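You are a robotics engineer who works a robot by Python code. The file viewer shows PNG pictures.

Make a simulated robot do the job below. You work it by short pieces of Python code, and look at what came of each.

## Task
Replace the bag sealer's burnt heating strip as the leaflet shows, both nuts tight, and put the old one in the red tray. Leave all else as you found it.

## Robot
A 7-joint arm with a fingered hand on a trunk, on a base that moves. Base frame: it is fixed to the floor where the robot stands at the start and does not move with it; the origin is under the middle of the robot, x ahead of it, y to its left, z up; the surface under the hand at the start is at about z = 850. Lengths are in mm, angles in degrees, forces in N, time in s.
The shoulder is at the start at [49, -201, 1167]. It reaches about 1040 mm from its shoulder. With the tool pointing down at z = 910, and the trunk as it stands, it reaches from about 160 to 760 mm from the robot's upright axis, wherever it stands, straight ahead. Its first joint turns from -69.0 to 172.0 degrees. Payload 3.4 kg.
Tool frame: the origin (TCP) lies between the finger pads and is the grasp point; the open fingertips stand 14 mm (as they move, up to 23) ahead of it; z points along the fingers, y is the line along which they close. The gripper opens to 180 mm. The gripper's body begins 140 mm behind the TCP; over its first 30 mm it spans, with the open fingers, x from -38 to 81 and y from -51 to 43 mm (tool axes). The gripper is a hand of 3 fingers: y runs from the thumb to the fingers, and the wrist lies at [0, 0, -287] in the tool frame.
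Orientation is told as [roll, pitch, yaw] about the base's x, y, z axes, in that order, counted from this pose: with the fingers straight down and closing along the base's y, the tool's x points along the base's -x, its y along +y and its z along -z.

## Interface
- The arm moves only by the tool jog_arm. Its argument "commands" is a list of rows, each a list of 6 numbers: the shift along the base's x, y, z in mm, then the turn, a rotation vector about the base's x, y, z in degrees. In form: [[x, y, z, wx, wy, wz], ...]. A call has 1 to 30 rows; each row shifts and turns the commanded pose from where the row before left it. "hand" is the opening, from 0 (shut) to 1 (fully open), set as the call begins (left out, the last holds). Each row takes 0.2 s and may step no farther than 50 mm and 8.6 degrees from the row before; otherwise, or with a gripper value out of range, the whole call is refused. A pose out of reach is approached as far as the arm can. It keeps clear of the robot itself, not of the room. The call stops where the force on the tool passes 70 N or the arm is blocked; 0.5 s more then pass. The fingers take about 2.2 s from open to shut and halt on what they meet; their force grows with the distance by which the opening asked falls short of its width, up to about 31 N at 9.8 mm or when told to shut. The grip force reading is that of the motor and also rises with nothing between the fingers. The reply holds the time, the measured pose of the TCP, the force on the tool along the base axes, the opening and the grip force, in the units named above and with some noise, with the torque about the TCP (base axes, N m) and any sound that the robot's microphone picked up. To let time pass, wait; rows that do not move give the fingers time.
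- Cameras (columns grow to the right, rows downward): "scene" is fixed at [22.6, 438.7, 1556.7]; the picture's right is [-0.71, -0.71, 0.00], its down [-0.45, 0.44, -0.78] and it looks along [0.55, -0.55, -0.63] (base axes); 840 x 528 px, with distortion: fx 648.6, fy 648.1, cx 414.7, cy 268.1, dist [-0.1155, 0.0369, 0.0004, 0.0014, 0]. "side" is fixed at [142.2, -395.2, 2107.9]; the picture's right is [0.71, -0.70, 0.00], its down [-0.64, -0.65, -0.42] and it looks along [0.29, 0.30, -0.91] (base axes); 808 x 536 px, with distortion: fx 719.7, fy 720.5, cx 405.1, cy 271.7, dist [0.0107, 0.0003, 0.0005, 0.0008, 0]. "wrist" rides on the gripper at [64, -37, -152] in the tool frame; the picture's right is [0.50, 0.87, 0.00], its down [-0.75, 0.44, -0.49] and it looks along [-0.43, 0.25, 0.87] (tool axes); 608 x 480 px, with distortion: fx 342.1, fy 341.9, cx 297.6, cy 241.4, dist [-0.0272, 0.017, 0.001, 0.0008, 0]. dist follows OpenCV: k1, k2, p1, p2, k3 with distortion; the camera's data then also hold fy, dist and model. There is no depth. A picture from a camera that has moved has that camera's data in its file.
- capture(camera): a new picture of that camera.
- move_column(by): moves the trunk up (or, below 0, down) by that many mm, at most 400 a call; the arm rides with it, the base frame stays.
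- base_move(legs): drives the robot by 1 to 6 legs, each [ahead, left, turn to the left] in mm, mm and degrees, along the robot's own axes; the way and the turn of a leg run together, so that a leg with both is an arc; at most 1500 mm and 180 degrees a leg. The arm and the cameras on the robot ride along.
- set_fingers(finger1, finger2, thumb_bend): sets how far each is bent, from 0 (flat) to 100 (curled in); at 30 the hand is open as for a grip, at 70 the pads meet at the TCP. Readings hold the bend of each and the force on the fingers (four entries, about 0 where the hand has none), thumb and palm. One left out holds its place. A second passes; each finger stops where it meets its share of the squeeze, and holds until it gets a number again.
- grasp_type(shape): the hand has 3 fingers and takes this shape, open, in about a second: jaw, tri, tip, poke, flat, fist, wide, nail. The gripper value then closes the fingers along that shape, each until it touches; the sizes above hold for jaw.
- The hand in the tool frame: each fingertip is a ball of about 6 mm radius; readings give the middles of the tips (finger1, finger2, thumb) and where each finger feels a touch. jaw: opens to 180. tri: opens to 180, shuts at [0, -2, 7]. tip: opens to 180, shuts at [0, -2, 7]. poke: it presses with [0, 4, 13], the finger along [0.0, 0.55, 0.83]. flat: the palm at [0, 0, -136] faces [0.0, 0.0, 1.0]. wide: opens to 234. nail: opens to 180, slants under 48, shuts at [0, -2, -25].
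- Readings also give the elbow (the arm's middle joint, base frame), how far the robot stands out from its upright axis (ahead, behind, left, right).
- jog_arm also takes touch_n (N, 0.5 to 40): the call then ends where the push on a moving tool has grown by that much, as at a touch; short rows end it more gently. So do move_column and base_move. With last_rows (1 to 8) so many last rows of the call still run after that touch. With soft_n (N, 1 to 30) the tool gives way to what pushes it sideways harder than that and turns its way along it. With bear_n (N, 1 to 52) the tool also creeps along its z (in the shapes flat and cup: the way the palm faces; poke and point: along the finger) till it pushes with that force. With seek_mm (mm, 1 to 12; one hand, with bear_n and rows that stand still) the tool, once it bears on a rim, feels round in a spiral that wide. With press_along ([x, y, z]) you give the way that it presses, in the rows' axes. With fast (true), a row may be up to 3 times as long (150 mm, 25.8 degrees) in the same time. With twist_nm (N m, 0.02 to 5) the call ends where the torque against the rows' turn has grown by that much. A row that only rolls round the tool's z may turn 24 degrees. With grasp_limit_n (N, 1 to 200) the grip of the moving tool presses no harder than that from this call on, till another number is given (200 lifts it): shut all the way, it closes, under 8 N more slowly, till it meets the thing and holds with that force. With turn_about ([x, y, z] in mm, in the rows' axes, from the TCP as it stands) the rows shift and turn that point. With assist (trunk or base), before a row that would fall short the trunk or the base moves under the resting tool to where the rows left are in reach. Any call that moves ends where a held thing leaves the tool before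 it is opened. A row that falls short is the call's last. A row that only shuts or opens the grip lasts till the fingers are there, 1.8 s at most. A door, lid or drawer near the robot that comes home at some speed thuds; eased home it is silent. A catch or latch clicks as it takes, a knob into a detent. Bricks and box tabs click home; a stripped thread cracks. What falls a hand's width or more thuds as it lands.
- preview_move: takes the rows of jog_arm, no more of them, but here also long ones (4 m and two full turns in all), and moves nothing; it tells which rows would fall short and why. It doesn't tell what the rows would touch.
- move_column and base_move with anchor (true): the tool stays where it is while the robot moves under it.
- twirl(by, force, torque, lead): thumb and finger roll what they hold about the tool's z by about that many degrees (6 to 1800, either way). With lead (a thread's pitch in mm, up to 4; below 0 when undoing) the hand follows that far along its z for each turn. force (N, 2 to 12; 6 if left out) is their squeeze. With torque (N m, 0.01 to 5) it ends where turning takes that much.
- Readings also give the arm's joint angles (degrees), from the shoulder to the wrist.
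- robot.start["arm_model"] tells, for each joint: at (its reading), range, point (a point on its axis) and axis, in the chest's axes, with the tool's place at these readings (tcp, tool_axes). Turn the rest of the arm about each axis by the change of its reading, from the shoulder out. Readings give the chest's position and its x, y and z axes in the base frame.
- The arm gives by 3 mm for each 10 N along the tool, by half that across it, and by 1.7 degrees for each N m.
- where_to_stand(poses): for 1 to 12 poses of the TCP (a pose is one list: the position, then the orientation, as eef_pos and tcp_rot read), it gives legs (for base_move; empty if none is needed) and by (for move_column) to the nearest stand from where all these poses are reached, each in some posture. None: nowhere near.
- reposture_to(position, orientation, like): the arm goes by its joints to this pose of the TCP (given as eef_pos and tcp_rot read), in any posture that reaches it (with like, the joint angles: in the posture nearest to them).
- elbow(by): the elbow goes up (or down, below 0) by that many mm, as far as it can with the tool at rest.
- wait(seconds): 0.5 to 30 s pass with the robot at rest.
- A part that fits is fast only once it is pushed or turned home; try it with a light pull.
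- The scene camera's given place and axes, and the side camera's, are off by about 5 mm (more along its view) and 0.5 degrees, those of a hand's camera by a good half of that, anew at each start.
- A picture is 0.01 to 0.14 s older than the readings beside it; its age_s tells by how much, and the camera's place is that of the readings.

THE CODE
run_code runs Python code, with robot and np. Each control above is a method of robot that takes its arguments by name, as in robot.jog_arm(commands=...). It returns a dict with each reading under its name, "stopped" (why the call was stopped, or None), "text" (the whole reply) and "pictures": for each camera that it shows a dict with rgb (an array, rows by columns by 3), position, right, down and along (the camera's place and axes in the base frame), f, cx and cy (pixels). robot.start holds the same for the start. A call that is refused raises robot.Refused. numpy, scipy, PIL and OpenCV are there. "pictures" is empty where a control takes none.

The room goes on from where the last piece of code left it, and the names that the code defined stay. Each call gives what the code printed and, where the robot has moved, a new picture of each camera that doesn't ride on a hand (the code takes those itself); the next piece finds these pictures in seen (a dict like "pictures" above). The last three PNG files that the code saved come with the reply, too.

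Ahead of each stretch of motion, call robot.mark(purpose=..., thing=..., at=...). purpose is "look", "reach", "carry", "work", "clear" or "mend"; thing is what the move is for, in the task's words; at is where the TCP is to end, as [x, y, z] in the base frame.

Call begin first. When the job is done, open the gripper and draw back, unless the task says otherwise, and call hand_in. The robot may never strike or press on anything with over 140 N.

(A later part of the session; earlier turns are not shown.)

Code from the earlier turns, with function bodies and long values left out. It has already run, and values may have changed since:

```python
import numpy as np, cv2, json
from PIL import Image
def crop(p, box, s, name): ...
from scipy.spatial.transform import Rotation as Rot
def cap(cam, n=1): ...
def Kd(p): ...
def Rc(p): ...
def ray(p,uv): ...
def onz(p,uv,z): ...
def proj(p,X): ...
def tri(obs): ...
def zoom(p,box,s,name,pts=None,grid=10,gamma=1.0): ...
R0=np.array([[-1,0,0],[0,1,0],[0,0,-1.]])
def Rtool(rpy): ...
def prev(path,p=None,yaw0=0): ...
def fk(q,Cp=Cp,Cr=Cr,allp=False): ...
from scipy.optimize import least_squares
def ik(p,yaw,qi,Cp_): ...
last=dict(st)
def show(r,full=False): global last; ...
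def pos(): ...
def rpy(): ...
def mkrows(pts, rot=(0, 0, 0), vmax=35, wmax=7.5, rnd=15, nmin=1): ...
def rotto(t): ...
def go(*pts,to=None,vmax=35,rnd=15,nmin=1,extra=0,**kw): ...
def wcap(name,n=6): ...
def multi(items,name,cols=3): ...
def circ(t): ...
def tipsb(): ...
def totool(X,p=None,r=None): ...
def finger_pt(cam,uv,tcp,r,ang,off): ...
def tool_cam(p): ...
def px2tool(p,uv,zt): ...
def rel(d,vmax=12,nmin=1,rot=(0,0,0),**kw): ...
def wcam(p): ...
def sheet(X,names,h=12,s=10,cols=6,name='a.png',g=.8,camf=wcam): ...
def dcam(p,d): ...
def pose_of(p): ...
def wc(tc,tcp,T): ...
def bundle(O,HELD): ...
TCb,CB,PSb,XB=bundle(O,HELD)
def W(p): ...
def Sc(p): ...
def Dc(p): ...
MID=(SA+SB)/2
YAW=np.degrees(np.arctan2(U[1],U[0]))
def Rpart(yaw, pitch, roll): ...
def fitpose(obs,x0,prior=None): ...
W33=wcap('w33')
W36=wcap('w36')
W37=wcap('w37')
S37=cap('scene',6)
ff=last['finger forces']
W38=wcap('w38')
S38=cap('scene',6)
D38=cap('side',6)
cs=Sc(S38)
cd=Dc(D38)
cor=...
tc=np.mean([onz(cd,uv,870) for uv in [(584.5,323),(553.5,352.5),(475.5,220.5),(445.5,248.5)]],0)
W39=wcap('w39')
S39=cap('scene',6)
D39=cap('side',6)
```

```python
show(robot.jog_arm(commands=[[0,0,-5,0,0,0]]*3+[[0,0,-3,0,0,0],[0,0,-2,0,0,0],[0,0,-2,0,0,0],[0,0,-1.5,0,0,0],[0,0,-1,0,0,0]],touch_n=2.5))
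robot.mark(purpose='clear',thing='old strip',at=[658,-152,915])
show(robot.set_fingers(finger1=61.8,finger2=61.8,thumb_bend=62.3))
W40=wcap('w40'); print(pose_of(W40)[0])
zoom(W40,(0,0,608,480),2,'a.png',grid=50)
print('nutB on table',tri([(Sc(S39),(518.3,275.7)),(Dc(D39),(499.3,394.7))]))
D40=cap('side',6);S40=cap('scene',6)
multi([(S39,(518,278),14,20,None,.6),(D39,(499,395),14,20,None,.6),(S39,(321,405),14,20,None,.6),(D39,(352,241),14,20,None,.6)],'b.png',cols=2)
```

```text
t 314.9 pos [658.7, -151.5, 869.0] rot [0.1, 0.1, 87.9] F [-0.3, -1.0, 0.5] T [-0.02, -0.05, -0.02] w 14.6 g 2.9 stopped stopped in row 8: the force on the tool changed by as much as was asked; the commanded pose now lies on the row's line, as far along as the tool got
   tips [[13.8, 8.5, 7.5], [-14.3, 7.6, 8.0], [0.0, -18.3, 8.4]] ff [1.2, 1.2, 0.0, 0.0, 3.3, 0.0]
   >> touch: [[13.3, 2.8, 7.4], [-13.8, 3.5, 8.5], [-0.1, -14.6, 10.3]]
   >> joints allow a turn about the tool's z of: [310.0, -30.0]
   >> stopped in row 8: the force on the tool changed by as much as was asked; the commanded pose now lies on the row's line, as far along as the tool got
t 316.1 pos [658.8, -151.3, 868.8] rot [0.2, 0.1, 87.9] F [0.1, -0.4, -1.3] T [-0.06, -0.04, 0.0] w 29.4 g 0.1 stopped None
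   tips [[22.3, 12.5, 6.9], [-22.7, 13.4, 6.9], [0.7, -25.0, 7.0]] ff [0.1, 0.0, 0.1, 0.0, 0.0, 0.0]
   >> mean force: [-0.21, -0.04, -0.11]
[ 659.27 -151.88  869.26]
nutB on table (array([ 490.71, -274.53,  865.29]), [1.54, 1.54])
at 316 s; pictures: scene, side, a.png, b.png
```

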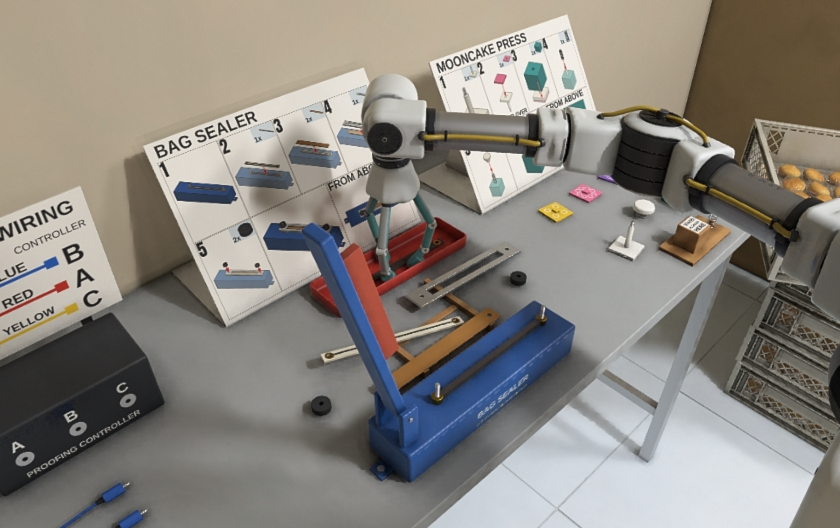

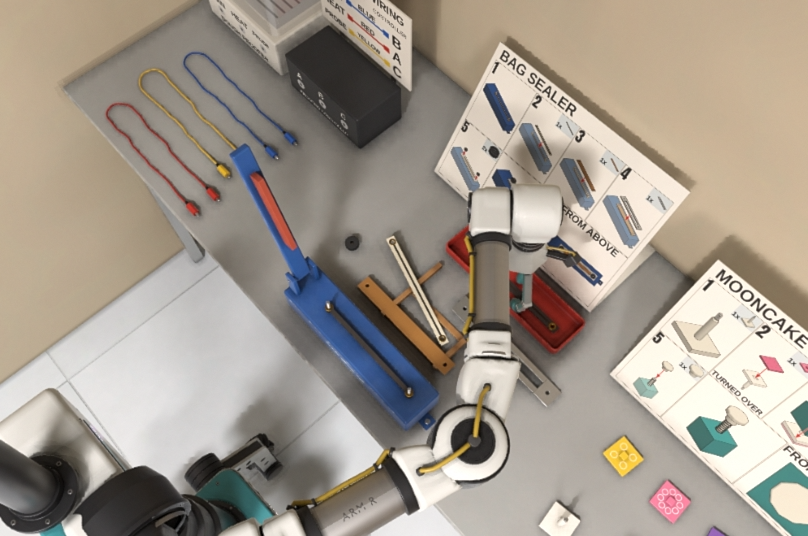

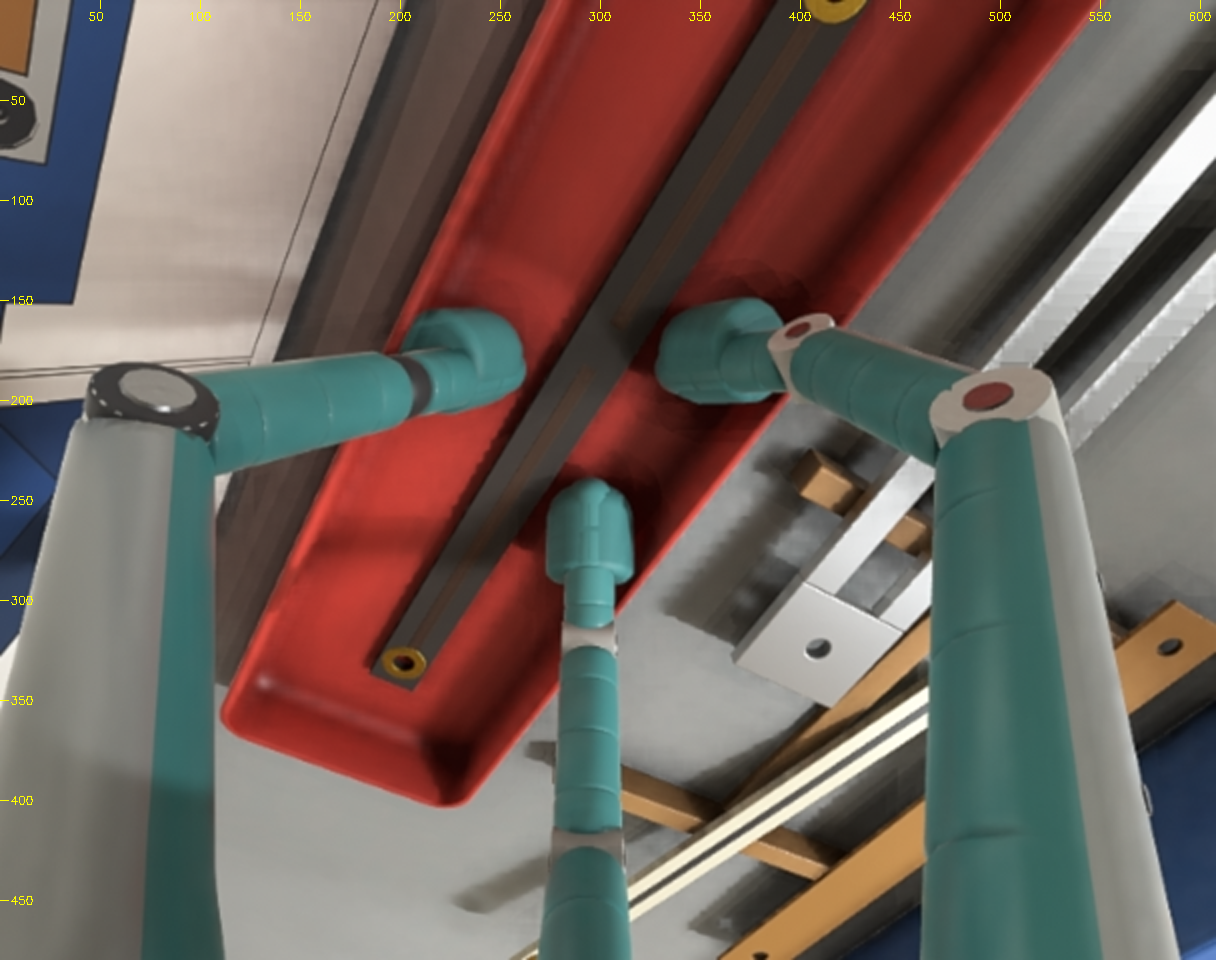

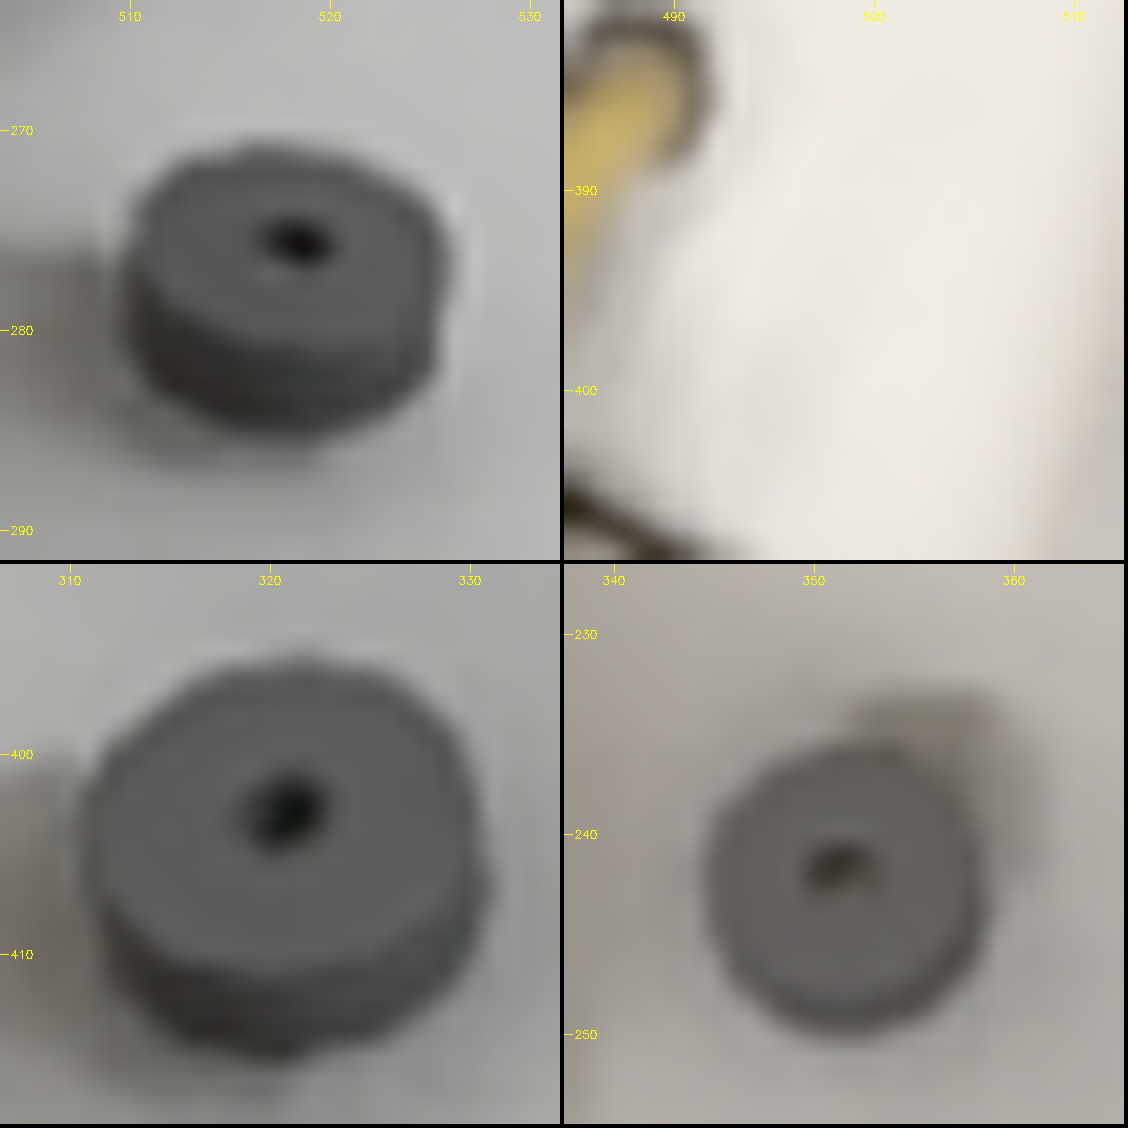

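```python
print('nutA on table',tri([(Sc(S39),(320.7,403)),(Dc(D39),(351.3,241.8))]))
eL=XB['eyeL']; eH=XB['eyeH']; sv=(eH-eL)/np.linalg.norm(eH-eL); nv=np.cross(sv,[0,0,1]); nv/=np.linalg.norm(nv); up=np.cross(nv,sv)
print(sv,nv,up)
Rg=np.c_[-sv,-nv,-up]; rp=Rot.from_matrix(Rg@R0.T).as_euler('xyz',degrees=True); print(rp,np.linalg.det(Rg))
G=(eL+eH)/2+46*sv-4.7*nv+up*(-0.3-1.5+7.7); print(G)
robot.mark(purpose='reach',thing='new strip',at=G.round(1).tolist())
p=pos()
go(p+[0,0,45],(600,-60,925),G+up*45,G+up*20,to=rp,rnd=30,vmax=30)
W41=wcap('w41'); S41=cap('scene',6); print(pose_of(W41)[0],last['joint angles'])
c=W(W41)
zoom(W41,(120,0,480,380),3,'a.png',grid=20,pts=proj(c,[eH,eH-100*sv+8*nv,eH-100*sv-8*nv,eH-150*sv+8*nv,eH-150*sv-8*nv]))
```

```text
nutA on table (array([513.68, 129.08, 863.69]), [0.05, 0.05])
[0.32 0.94 0.09] [ 0.95 -0.32  0.  ] [-0.03 -0.09  1.  ]
[ 0.   -5.44 71.41] 1.0
[542.86  15.13 874.43]
t 319.0 pos [542.0, 13.7, 895.8] rot [-0.2, -5.4, 71.4] F [0.1, 0.1, -0.6] T [0.0, 0.02, 0.02] w 29.4 g 0.0 stopped None
   tips [[22.3, 12.5, 6.9], [-23.7, 13.2, 7.0], [0.7, -25.0, 7.0]] ff [0.1, 0.0, 0.1, 0.0, 0.0, 0.0]
   >> joints allow a turn about the tool's z of: [260.0, -80.0]
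[541.78  12.95 896.13] [90.5, 21.8, -81.2, 94.5, 85.4, -91.9, -89.4]
at 319 s; pictures: scene, side, a.png
```

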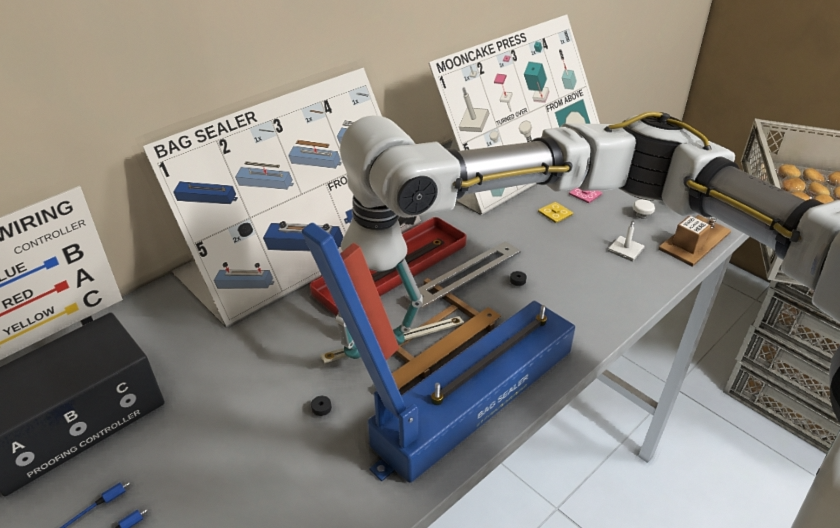

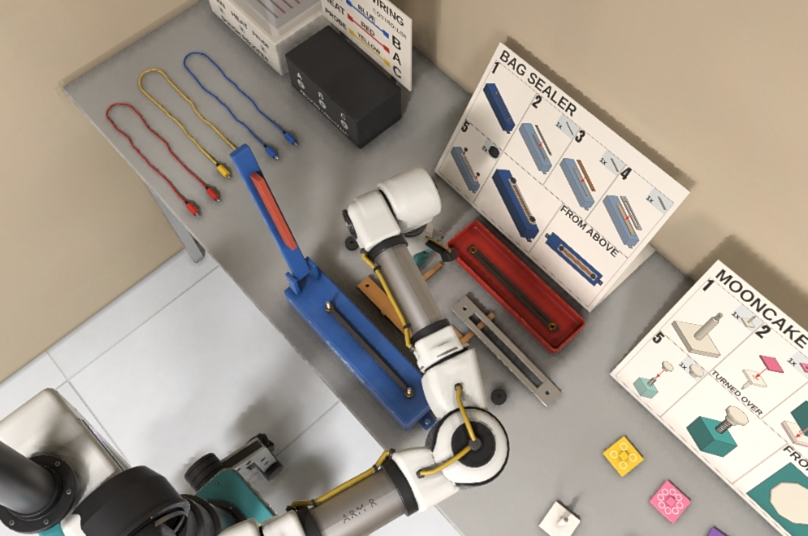

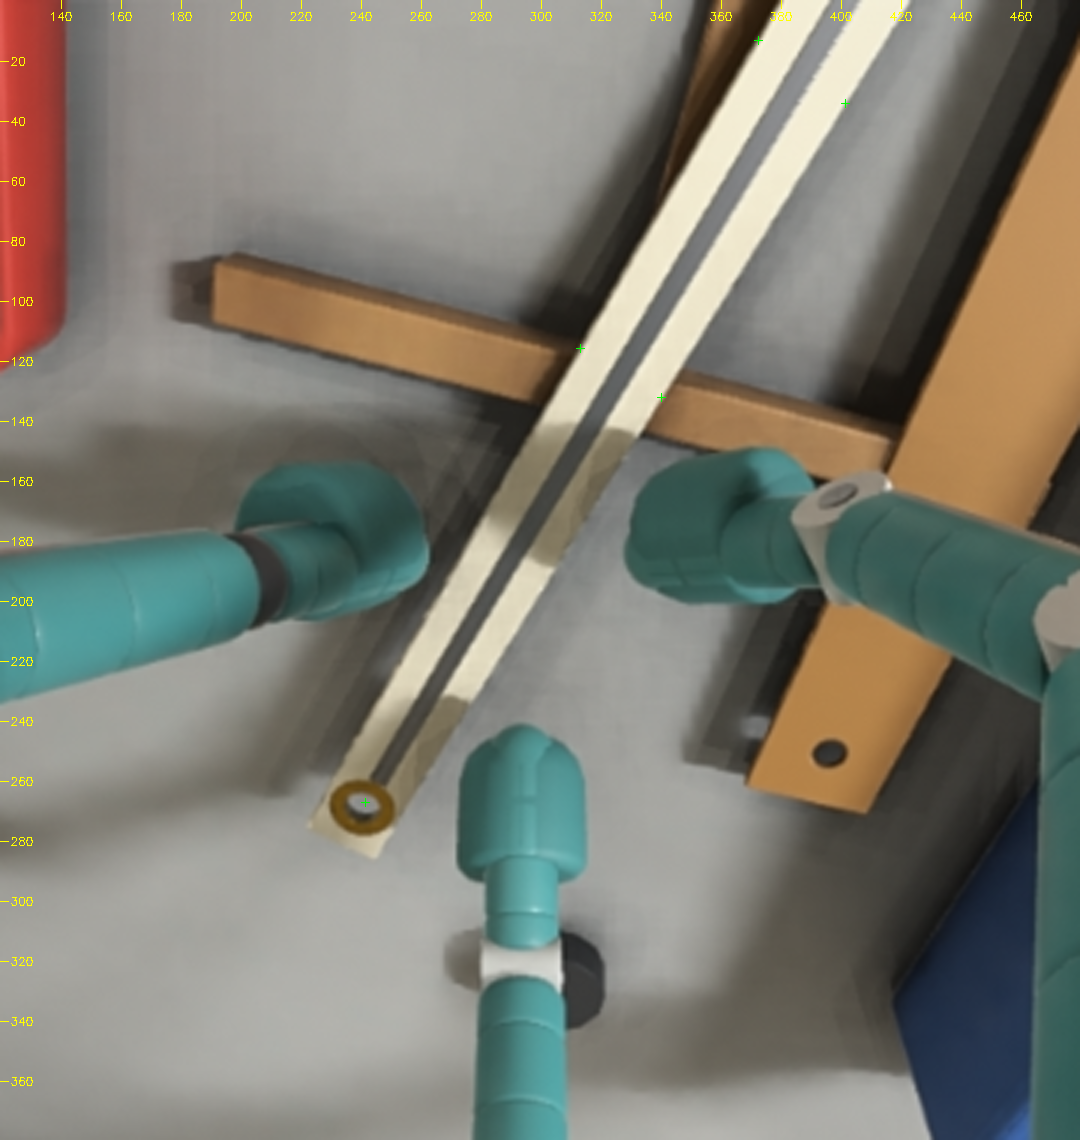

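```python
rel(G-np.array([541.8,13.1,895.5]),touch_n=3)
W42=wcap('w42'); print(pose_of(W42)[0])
c=W(W42)
zoom(W42,(120,0,480,380),3,'a.png',grid=20,pts=proj(c,[eH,eH-100*sv+8*nv,eH-100*sv-8*nv,eH-150*sv+8*nv,eH-150*sv-8*nv]))
print(proj(c,[eH]))
multi([(W42,(238,287),22,16,None,.8)],'b.png',cols=1)
```

```text
t 320.2 pos [542.1, 14.2, 874.5] rot [-0.2, -5.4, 71.4] F [-0.3, -0.4, -0.5] T [0.01, 0.03, 0.0] w 29.4 g 0.1 stopped None
   tips [[22.3, 12.5, 6.9], [-23.7, 13.2, 7.0], [0.7, -25.0, 7.0]] ff [0.1, 0.1, 0.0, 0.0, 0.0, 0.1]
   >> joints allow a turn about the tool's z of: [270.0, -80.0]
[541.99  13.94 874.71]
[[234.98 289.12]]
at 320 s; pictures: scene, side, a.png, b.png
```

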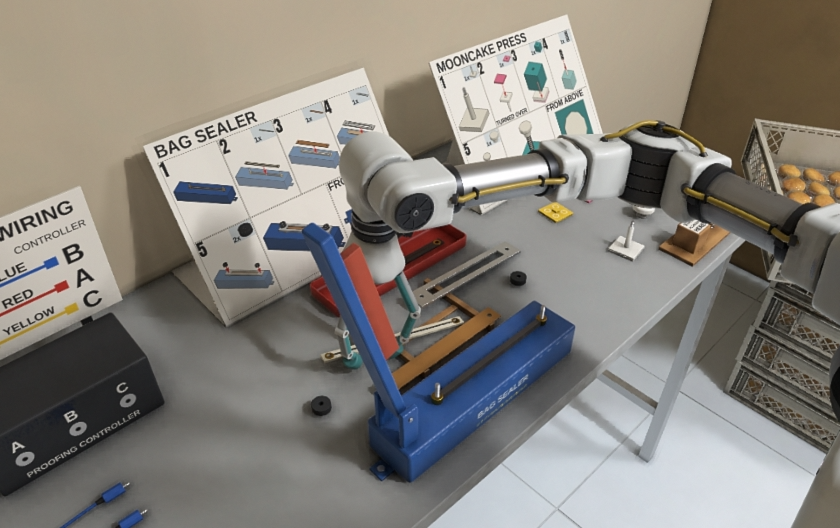

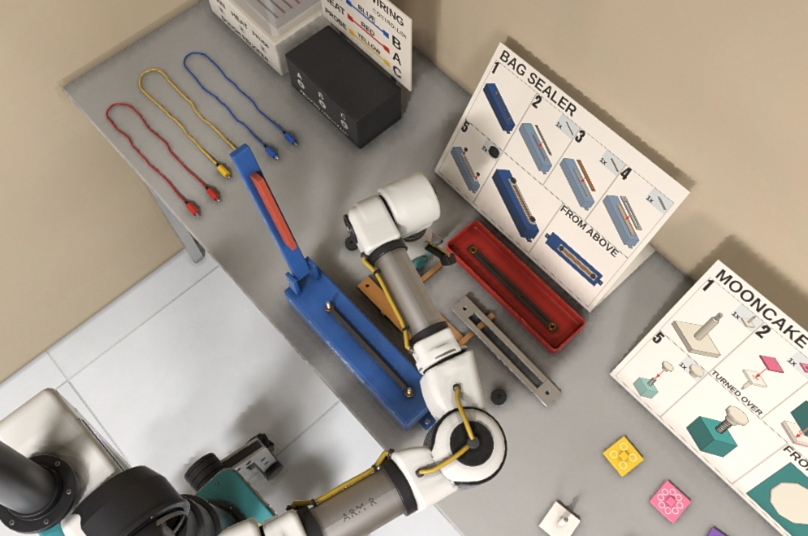

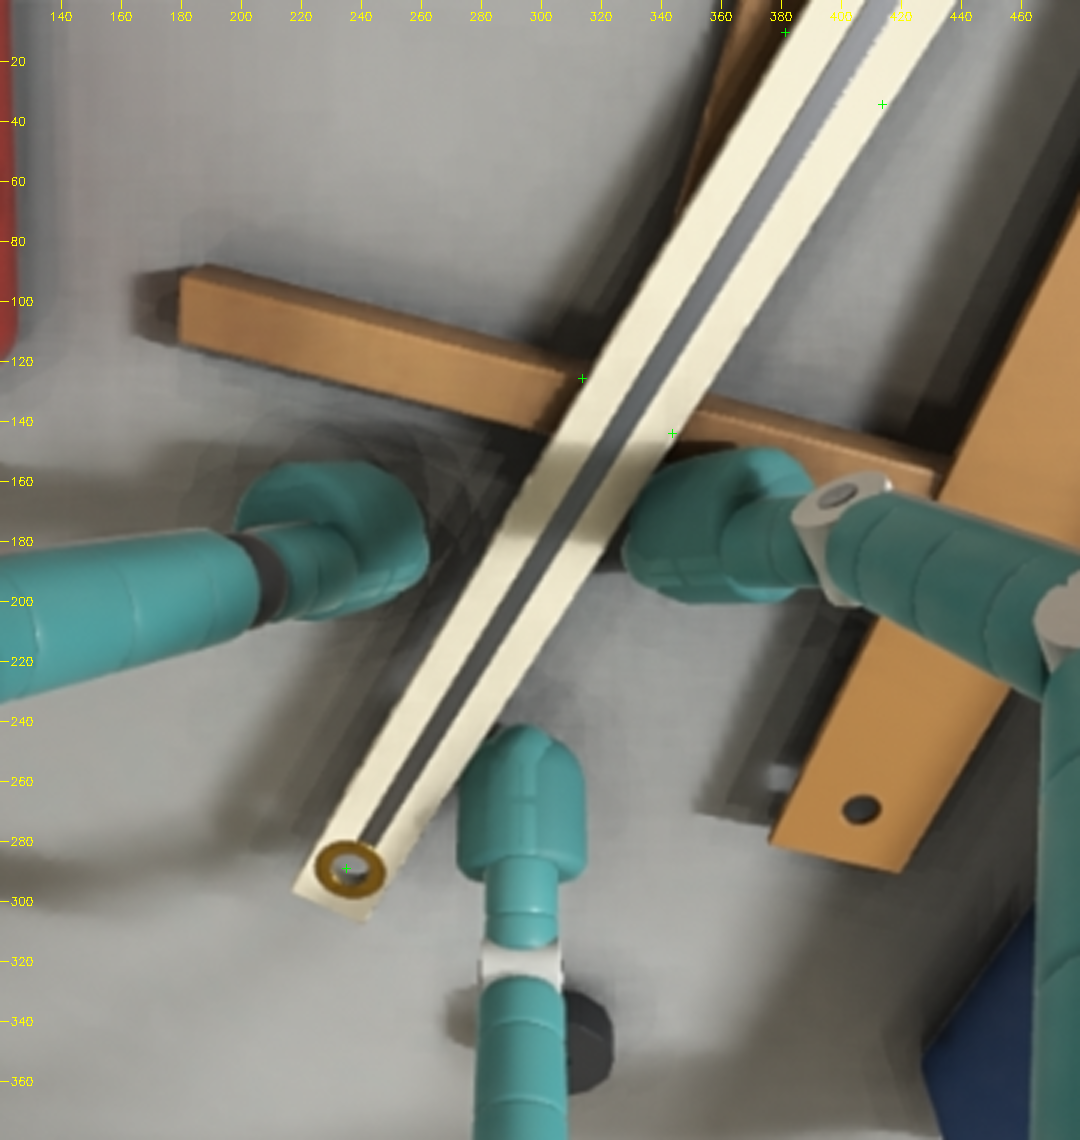

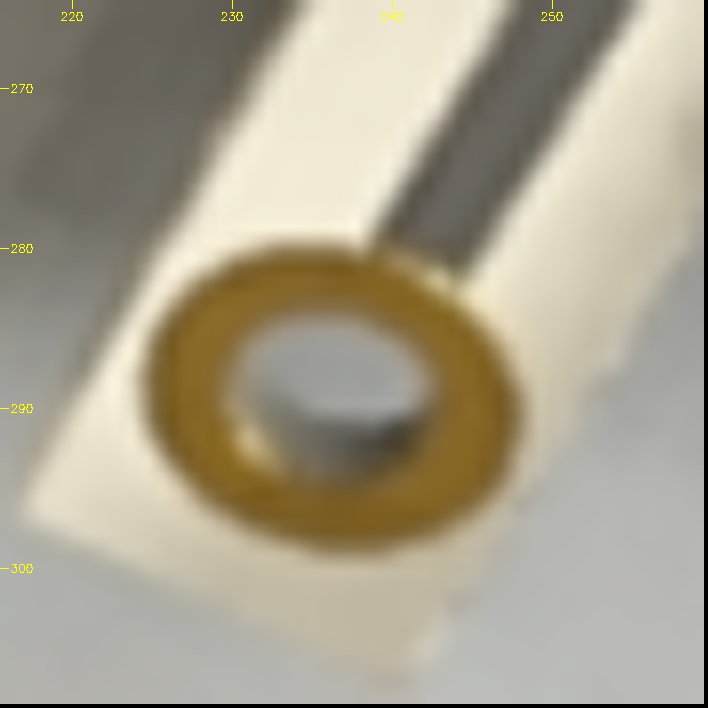

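```python
show(robot.set_fingers(finger1=67.2,finger2=67.2,thumb_bend=66.6))
show(robot.wait(seconds=0.6)); print(last['bend'])
W43=wcap('w43')
ff=last['finger forces']
if min(ff[0],ff[1])>1.2 and ff[4]>2:
    robot.mark(purpose='carry',thing='new strip',at=[374.6,-18,927.5])
    show(robot.jog_arm(commands=[[0,0,2,0,0,0],[0,0,4,0,0,0],[0,0,7,0,0,0],[0,0,9,0,0,0],[0,0,8,0,0,0]],touch_n=4))
W44=wcap('w44'); S44=cap('scene',6); print(pose_of(W44)[0])
Image.fromarray(np.hstack([zoom(W43,(180,0,460,330),2.5,None,grid=20),zoom(W44,(180,0,460,330),2.5,None,grid=20)])).save('a.png'); zoom(S44,(300,260,510,400),6,'b.png')
```

```text
t 321.6 pos [542.2, 14.3, 874.5] rot [-0.2, -5.4, 71.5] F [-0.3, -0.1, 0.2] T [0.0, -0.01, 0.02] w 14.6 g 3.0 stopped None
   tips [[15.2, 10.5, 7.5], [-13.8, 9.9, 8.6], [0.3, -16.5, 7.7]] ff [1.6, 1.1, 0.1, 0.1, 2.6, 0.0]
   >> mean force: [-0.16, 0.11, 0.1]
   >> touch: [[14.6, 5.4, 7.5], [-14.7, 4.3, 8.0], [-0.7, -10.9, 8.2]]
t 322.2 pos [542.1, 14.3, 874.5] rot [-0.2, -5.4, 71.5] F [-0.5, -0.2, -0.6] T [0.01, 0.02, -0.01] w 14.0 g 4.3 stopped None
   tips [[14.5, 8.1, 7.5], [-13.7, 7.3, 7.1], [0.2, -16.4, 8.5]] ff [2.5, 2.1, 0.0, 0.0, 4.4, 0.0]
   >> mean force: [-0.13, 0.12, -0.03]
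   >> touch: [[13.9, 2.6, 7.5], [-13.5, 2.9, 7.6], [-0.3, -12.7, 7.5]]
[66.0, 66.0, 66.0]
t 324.0 pos [543.2, 15.0, 904.7] rot [-0.2, -5.4, 71.5] F [0.8, 0.6, -0.8] T [0.04, -0.01, 0.01] w 14.0 g 4.7 stopped None
   tips [[14.5, 8.1, 7.5], [-12.7, 8.8, 7.2], [0.2, -16.4, 8.5]] ff [2.2, 2.1, 0.1, 0.1, 4.4, 0.1]
   >> touch: [[13.8, 2.9, 7.6], [-13.7, 3.3, 7.0], [-0.2, -12.9, 7.7]]
   >> joints allow a turn about the tool's z of: [260.0, -80.0]
[542.46  15.26 905.03]
at 324 s; pictures: scene, side, a.png, b.png
```

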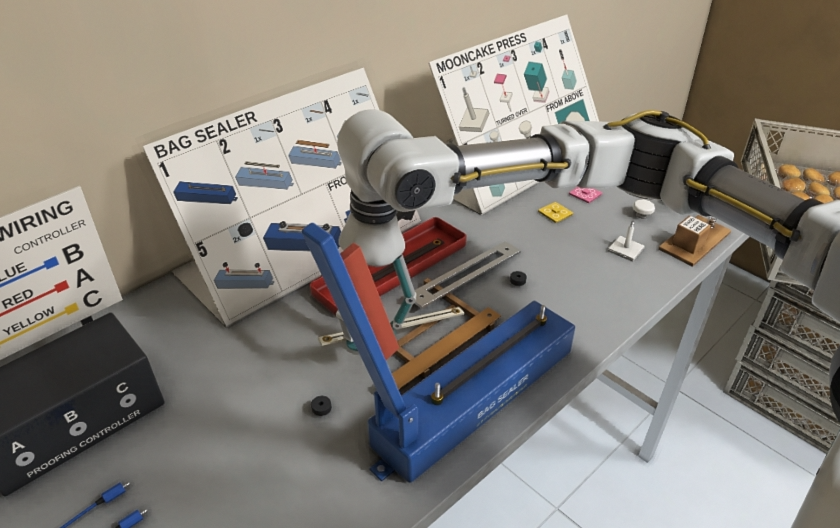

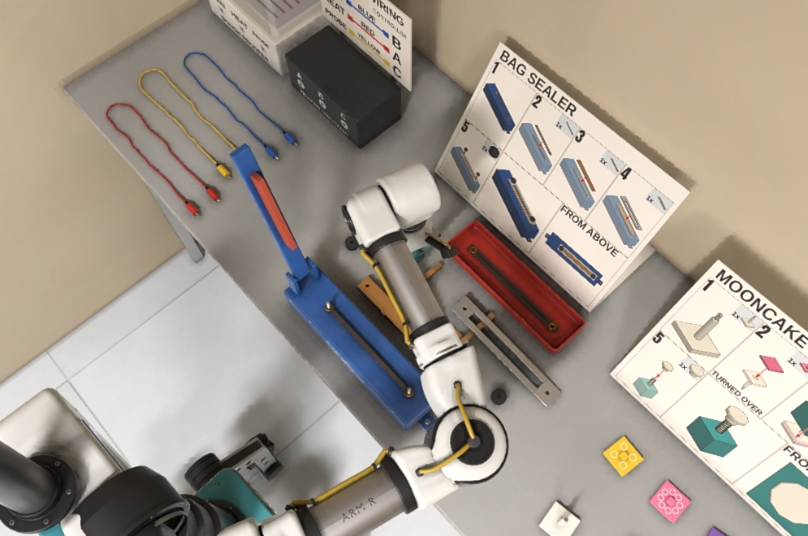

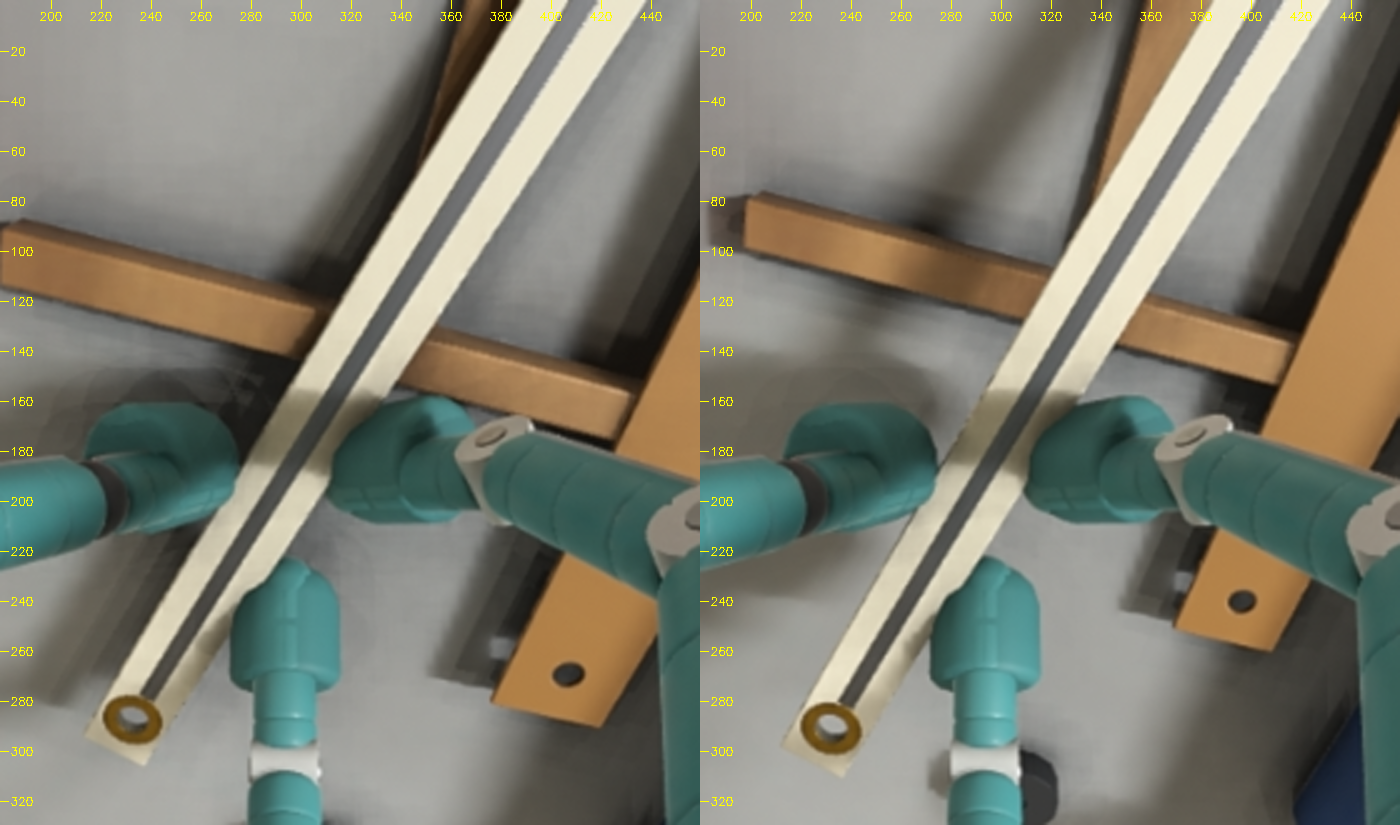

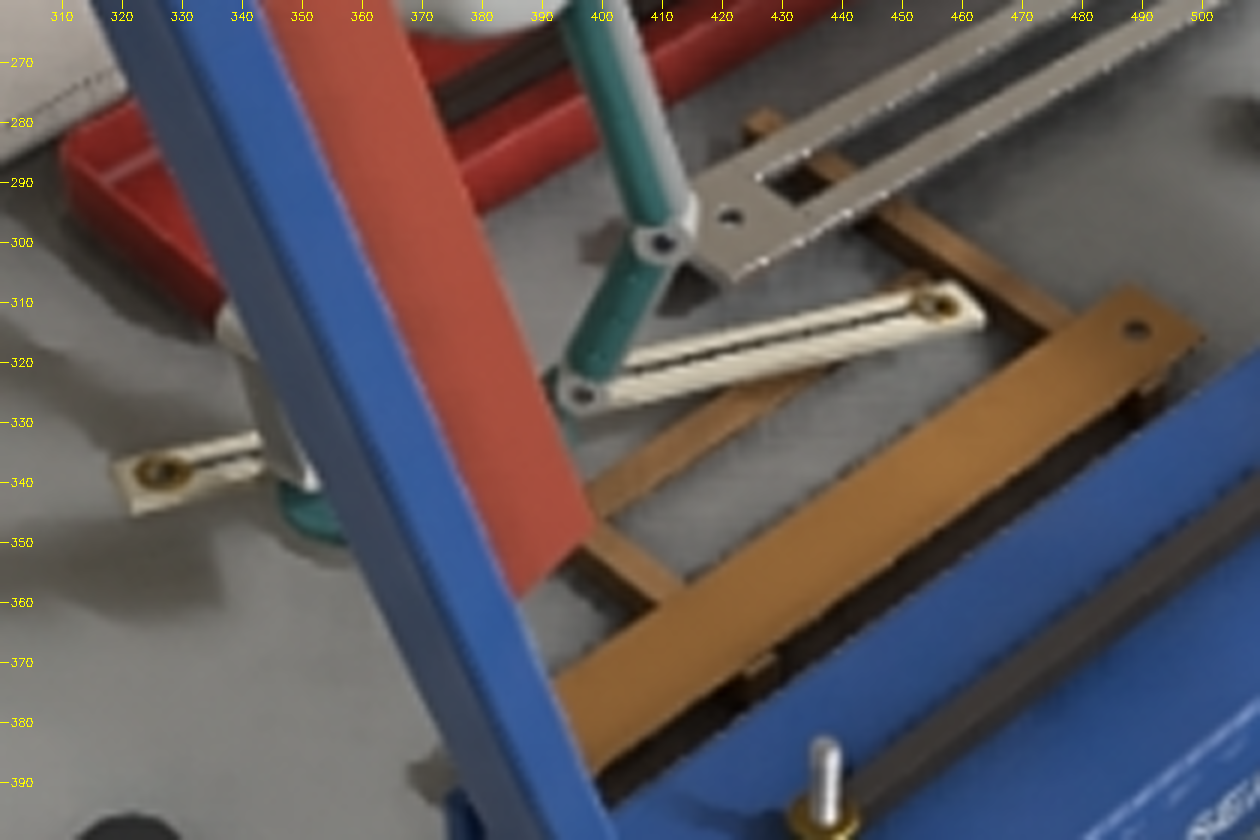

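```python
from scipy.ndimage import map_coordinates, gaussian_filter1d
def chan(c,kind):
    im=c['rgb'].astype(float)
    if kind=='g': return im@[.3,.55,.15]
    if kind=='b': return im[...,2]
    if kind=='rb': return im[...,0]-im[...,2]
    if kind=='r': return im[...,0]
def teal(c):
    im=c['rgb'].astype(float); m=((im[...,1]>im[...,0]*1.18+4)&(im[...,1]>im[...,2]*0.93)).astype(np.uint8)
    m=cv2.morphologyEx(m,cv2.MORPH_OPEN,np.ones((3,3)))
    return cv2.dilate(m,np.ones((7,7)))
def line(a,b,n,out):
    a,b=np.array(a,float),np.array(b,float); t=np.linspace(0,1,n)[:,None]
    return a+(b-a)*t, np.tile((b-a)/np.linalg.norm(b-a),(n,1)), np.tile(np.array(out,float),(n,1))
def circle(cn,r,n,a0=0,a1=360):
    a=np.radians(np.linspace(a0,a1,n,endpoint=False)); o=np.c_[np.cos(a),np.sin(a),0*a]
    return np.array(cn,float)+r*o, np.c_[-np.sin(a),np.cos(a),0*a], o
def find_edges(c,geo,x,kind,pol,rad=3,thr=4,mask=None):
    P,Tn,Ou=geo; R=Rpart(*x[3:6]); X=x[:3]+P@R.T
    uv=proj(c,X); t=proj(c,X+0.05*Tn@R.T)-uv; t/=np.linalg.norm(t,axis=1)[:,None]
    n=np.c_[t[:,1],-t[:,0]]; n*=np.sign(((proj(c,X+0.05*Ou@R.T)-uv)*n).sum(1))[:,None]
    I=chan(c,kind); H,Wd=I.shape; s=np.arange(-rad-2,rad+2.01,0.25); out=[]
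    for i in range(len(P)):
        if not(2<uv[i,0]<Wd-3 and 2<uv[i,1]<H-3): continue
        if mask is not None and mask[int(round(uv[i,1])),int(round(uv[i,0]))]: continue
        pr=np.mean([map_coordinates(I,[uv[i,1]+s*n[i,1]+k*t[i,1],uv[i,0]+s*n[i,0]+k*t[i,0]],order=1,mode='nearest') for k in (-.7,0,.7)],0)
        g=gaussian_filter1d(pr,2,order=1,mode='nearest')*4; g=np.abs(g) if pol==0 else g*pol
        j=8+np.argmax(g[8:-8])
        if g[j]<thr or j in(8,len(s)-9): continue
        d=s[j]+0.25*0.5*(g[j-1]-g[j+1])/(g[j-1]-2*g[j]+g[j+1]-1e-9)
        out.append((P[i],uv[i]+d*n[i],n[i],d))
    return out
def edgefit(specs,x0,prior,pts=(),iters=3,rad=3,verbose=True):
    x0=np.array(x0,float); x=x0.copy(); masks={id(s[0]):teal(s[0]) for s in specs}
    for it in range(iters):
        E=[find_edges(c,g,x,k,pol,rad=rad if it==0 else min(rad,2),mask=masks[id(c)]) for c,g,k,pol,sg in specs]
        A=[[np.array([e[k] for e in ee]) for k in range(3)] if ee else None for ee in E]
        def res(x,split=False):
            R=Rpart(*x[3:]); r=[((proj(sp[0],x[:3]+a[0]@R.T)-a[1])*a[2]).sum(1)/sp[4] if a else np.zeros(0) for sp,a in zip(specs,A)]
            r+=[(proj(c,x[:3]+R@np.array(P,float))[0]-uv)/sg for c,P,uv,sg in pts]
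            return r if split else np.concatenate(r+[(x-x0)/np.array(prior)])
        s=least_squares(res,x,loss='soft_l1'); x=s.x
    if verbose:
        print('pose',x,'sd',np.sqrt(np.diag(np.linalg.inv(s.jac.T@s.jac))))
        rr=res(x,True)
        print('  ',[(len(r),round(float(np.median(r)*sp[4]),2),round(float(np.std(r)*sp[4]),2)) if len(r) else 0 for r,sp in zip(rr,specs)],[np.round(r*p[3],2) for r,p in zip(rr[len(specs):],pts)])
    return x
def strip_specs(cw,others=(),ww=1.65,rr=6.85,hw=8.0):
    sp=[]
    if cw is not None:
        sp=[(cw,line((-95,ww,0),(95,ww,0),60,(0,1,0)),'g',1,.5),(cw,line((-95,-ww,0),(95,-ww,0),60,(0,-1,0)),'g',1,.5),
        (cw,circle((105,0,0),rr,36),'b',1,.3),(cw,circle((-105,0,0),rr,36),'b',1,.3),
        (cw,line((-95,hw,-.3),(95,hw,-.3),50,(0,1,0)),'g',-1,1.),(cw,line((-95,-hw,-.3),(95,-hw,-.3),50,(0,-1,0)),'g',-1,1.)]
    for c in others:
        sp+=[(c,circle((105,0,0),rr,16),'b',1,.4),(c,circle((-105,0,0),rr,16),'b',1,.4)]
    return sp
xs0=np.r_[(eL+eH)/2,71.41,-5.44,0]
for p in (W41,W42,W33):
    edgefit(strip_specs(W(p)),xs0,[2,2,.01,1,.01,.01])
edgefit(strip_specs(None,[Sc(S39),Dc(D39)]),xs0,[5,5,5,2,2,.01],rad=1.5)
print(xs0)
D44=cap('side',6)
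x44=edgefit(strip_specs(W(W44),[Sc(S44)]),xs0+[0.8,0,27.5,0.3,-3,0],[5,5,5,3,5,2],rad=4,iters=4)
```

```text
pose [533.4  -27.5  864.19  71.44  -5.44   0.  ] sd [0.04 0.07 0.01 0.03 0.01 0.01]
   [(48, -0.52, 0.08), (47, -0.6, 0.12), (36, -0.1, 0.15), 0, (29, -0.28, 0.38), (38, -0.08, 0.26)] []
pose [532.19 -28.87 864.19  71.41  -5.44   0.  ] sd [0.04 0.07 0.01 0.03 0.01 0.01]
   [(47, -0.55, 0.12), (46, -0.65, 0.16), (36, 0.06, 0.24), 0, (33, -0.23, 0.19), (38, 0.03, 0.27)] []
pose [533.35 -28.6  864.19  71.47  -5.44  -0.  ] sd [0.08 0.04 0.01 0.05 0.01 0.01]
   [(23, -0.56, 0.06), (24, -0.74, 0.04), 0, (36, 0.06, 0.19), (22, -0.21, 0.17), (22, 0.14, 0.13)] []
pose [532.83 -29.04 864.76  71.38  -5.28   0.  ] sd [0.25 0.17 0.32 0.14 0.17 0.01]
   [(16, 0.31, 0.14), (16, 0.4, 0.2), (16, 0.15, 0.14), (16, 0.27, 0.16)] []
[532.89 -29.24 864.19  71.41  -5.44   0.  ]
pose [534.06 -28.19 892.07  71.02  -8.73   6.77] sd [0.06 0.17 0.17 0.03 0.11 1.05]
   [(47, -0.43, 0.11), (46, -0.67, 0.11), (36, 0.07, 0.19), 0, (23, -0.06, 0.24), (30, 0.56, 0.25), (16, 0.03, 0.46), (16, 0.23, 0.69)] []
at 324 s; pictures: none, as the robot has not moved
```

```python
def strip_specs(cw,others=(),ww=1.95,rr=6.88,hw=8.0):
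    sp=[]
    if cw is not None:
        sp=[(cw,line((-95,ww,0),(95,ww,0),60,(0,1,0)),'g',1,.5),(cw,line((-95,-ww,0),(95,-ww,0),60,(0,-1,0)),'g',1,.5),
        (cw,circle((105,0,0),rr,36),'b',1,.3),(cw,circle((-105,0,0),rr,36),'b',1,.3),
        (cw,line((-95,hw+.1,-.3),(95,hw+.1,-.3),50,(0,1,0)),'g',-1,1.),(cw,line((-95,-hw,-.3),(95,-hw,-.3),50,(0,-1,0)),'g',-1,1.5)]
    for c in others:
        sp+=[(c,circle((105,0,0),rr-.4,16),'b',1,.4),(c,circle((-105,0,0),rr-.4,16),'b',1,.4)]
    return sp
xa=edgefit(strip_specs(W(W44)),x44,[5,5,5,3,5,4]); xb=edgefit(strip_specs(W(W43)),xs0,[5,5,5,3,5,4]); xc=edgefit(strip_specs(W(W42)),xs0,[5,5,5,3,5,4])
xd=edgefit(strip_specs(None,[Sc(S44),Dc(D44)]),x44,[5,5,5,3,5,.1],rad=1.5)
def plan(xnow,xgoal,tcp,T):
    dR=Rpart(*xgoal[3:])@Rpart(*xnow[3:]).T
    return np.array(xgoal[:3])+dR@(tcp-np.array(xnow[:3])), Rot.from_matrix(dR).as_rotvec(degrees=True)
xn=x44.copy(); xn[5]=3.0
tcp,T=pose_of(W44); goal=np.r_[MID,951,YAW,0,0]
pt,rv=plan(xn,goal,tcp,T); print(pt,rv)
rows=mkrows([tcp,tcp+[-15,-3,45],pt+[45,3,22],pt+[0,0,14],pt],rv,vmax=24,rnd=30); print(len(rows))
show(robot.jog_arm(commands=rows))
W45=wcap('w45',8); S45=cap('scene',10); D45=cap('side',10); print(pose_of(W45)[0])
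zoom(W45,(120,0,480,380),3,'a.png',grid=20); zoom(S45,(410,270,580,420),7,'b.png')
```

```text
pose [534.28 -26.7  890.46  71.03  -8.8    5.9 ] sd [0.14 0.64 1.11 0.09 0.49 1.11]
   [(47, 0.05, 0.11), (47, 0.02, 0.05), (36, -0.03, 0.18), 0, (22, -0.23, 0.07), (32, 0.48, 0.33)] []
pose [533.46 -28.38 864.12  70.81  -4.84   4.26] sd [0.15 0.63 1.06 0.09 0.45 1.01]
   [(47, 0.04, 0.08), (46, 0.04, 0.05), (36, -0.01, 0.16), 0, (22, -0.05, 0.07), (33, 0.03, 0.19)] []
pose [532.51 -27.7  863.71  71.52  -4.96   2.2 ] sd [0.15 0.64 1.08 0.09 0.47 1.01]
   [(47, 0.01, 0.1), (47, 0.03, 0.06), (36, -0.01, 0.18), 0, (33, -0.01, 0.17), (38, 0.03, 0.3)] []
pose [532.27 -27.87 893.09  71.08  -8.7    6.77] sd [0.55 0.5  0.71 0.19 0.18 0.1 ]
   [(16, -0.1, 0.2), (16, 0.12, 0.19), (3, 0.36, 0.35), 0] []
[372.82 -18.76 956.83] [-9.16 -1.34 16.46]
11
t 325.9 pos [456.8, -5.1, 968.3] rot [-2.1, -0.7, 80.7] F [0.9, -0.2, -0.4] T [-0.01, 0.03, -0.01] w 9.3 g 0.2 stopped stopped in row 8: the held thing left the tool; the commanded pose is now the measured one
   tips [[10.7, 6.4, 8.5], [-10.8, 7.2, 8.0], [-0.6, -14.4, 7.9]] ff [0.0, 0.0, 0.0, 0.0, 0.2, 0.0]
   >> joints allow a turn about the tool's z of: [260.0, -80.0]
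   >> stopped in row 8: the held thing left the tool; the commanded pose is now the measured one
[456.3   -5.83 968.66]
at 326 s; pictures: scene, side, a.png, b.png
```

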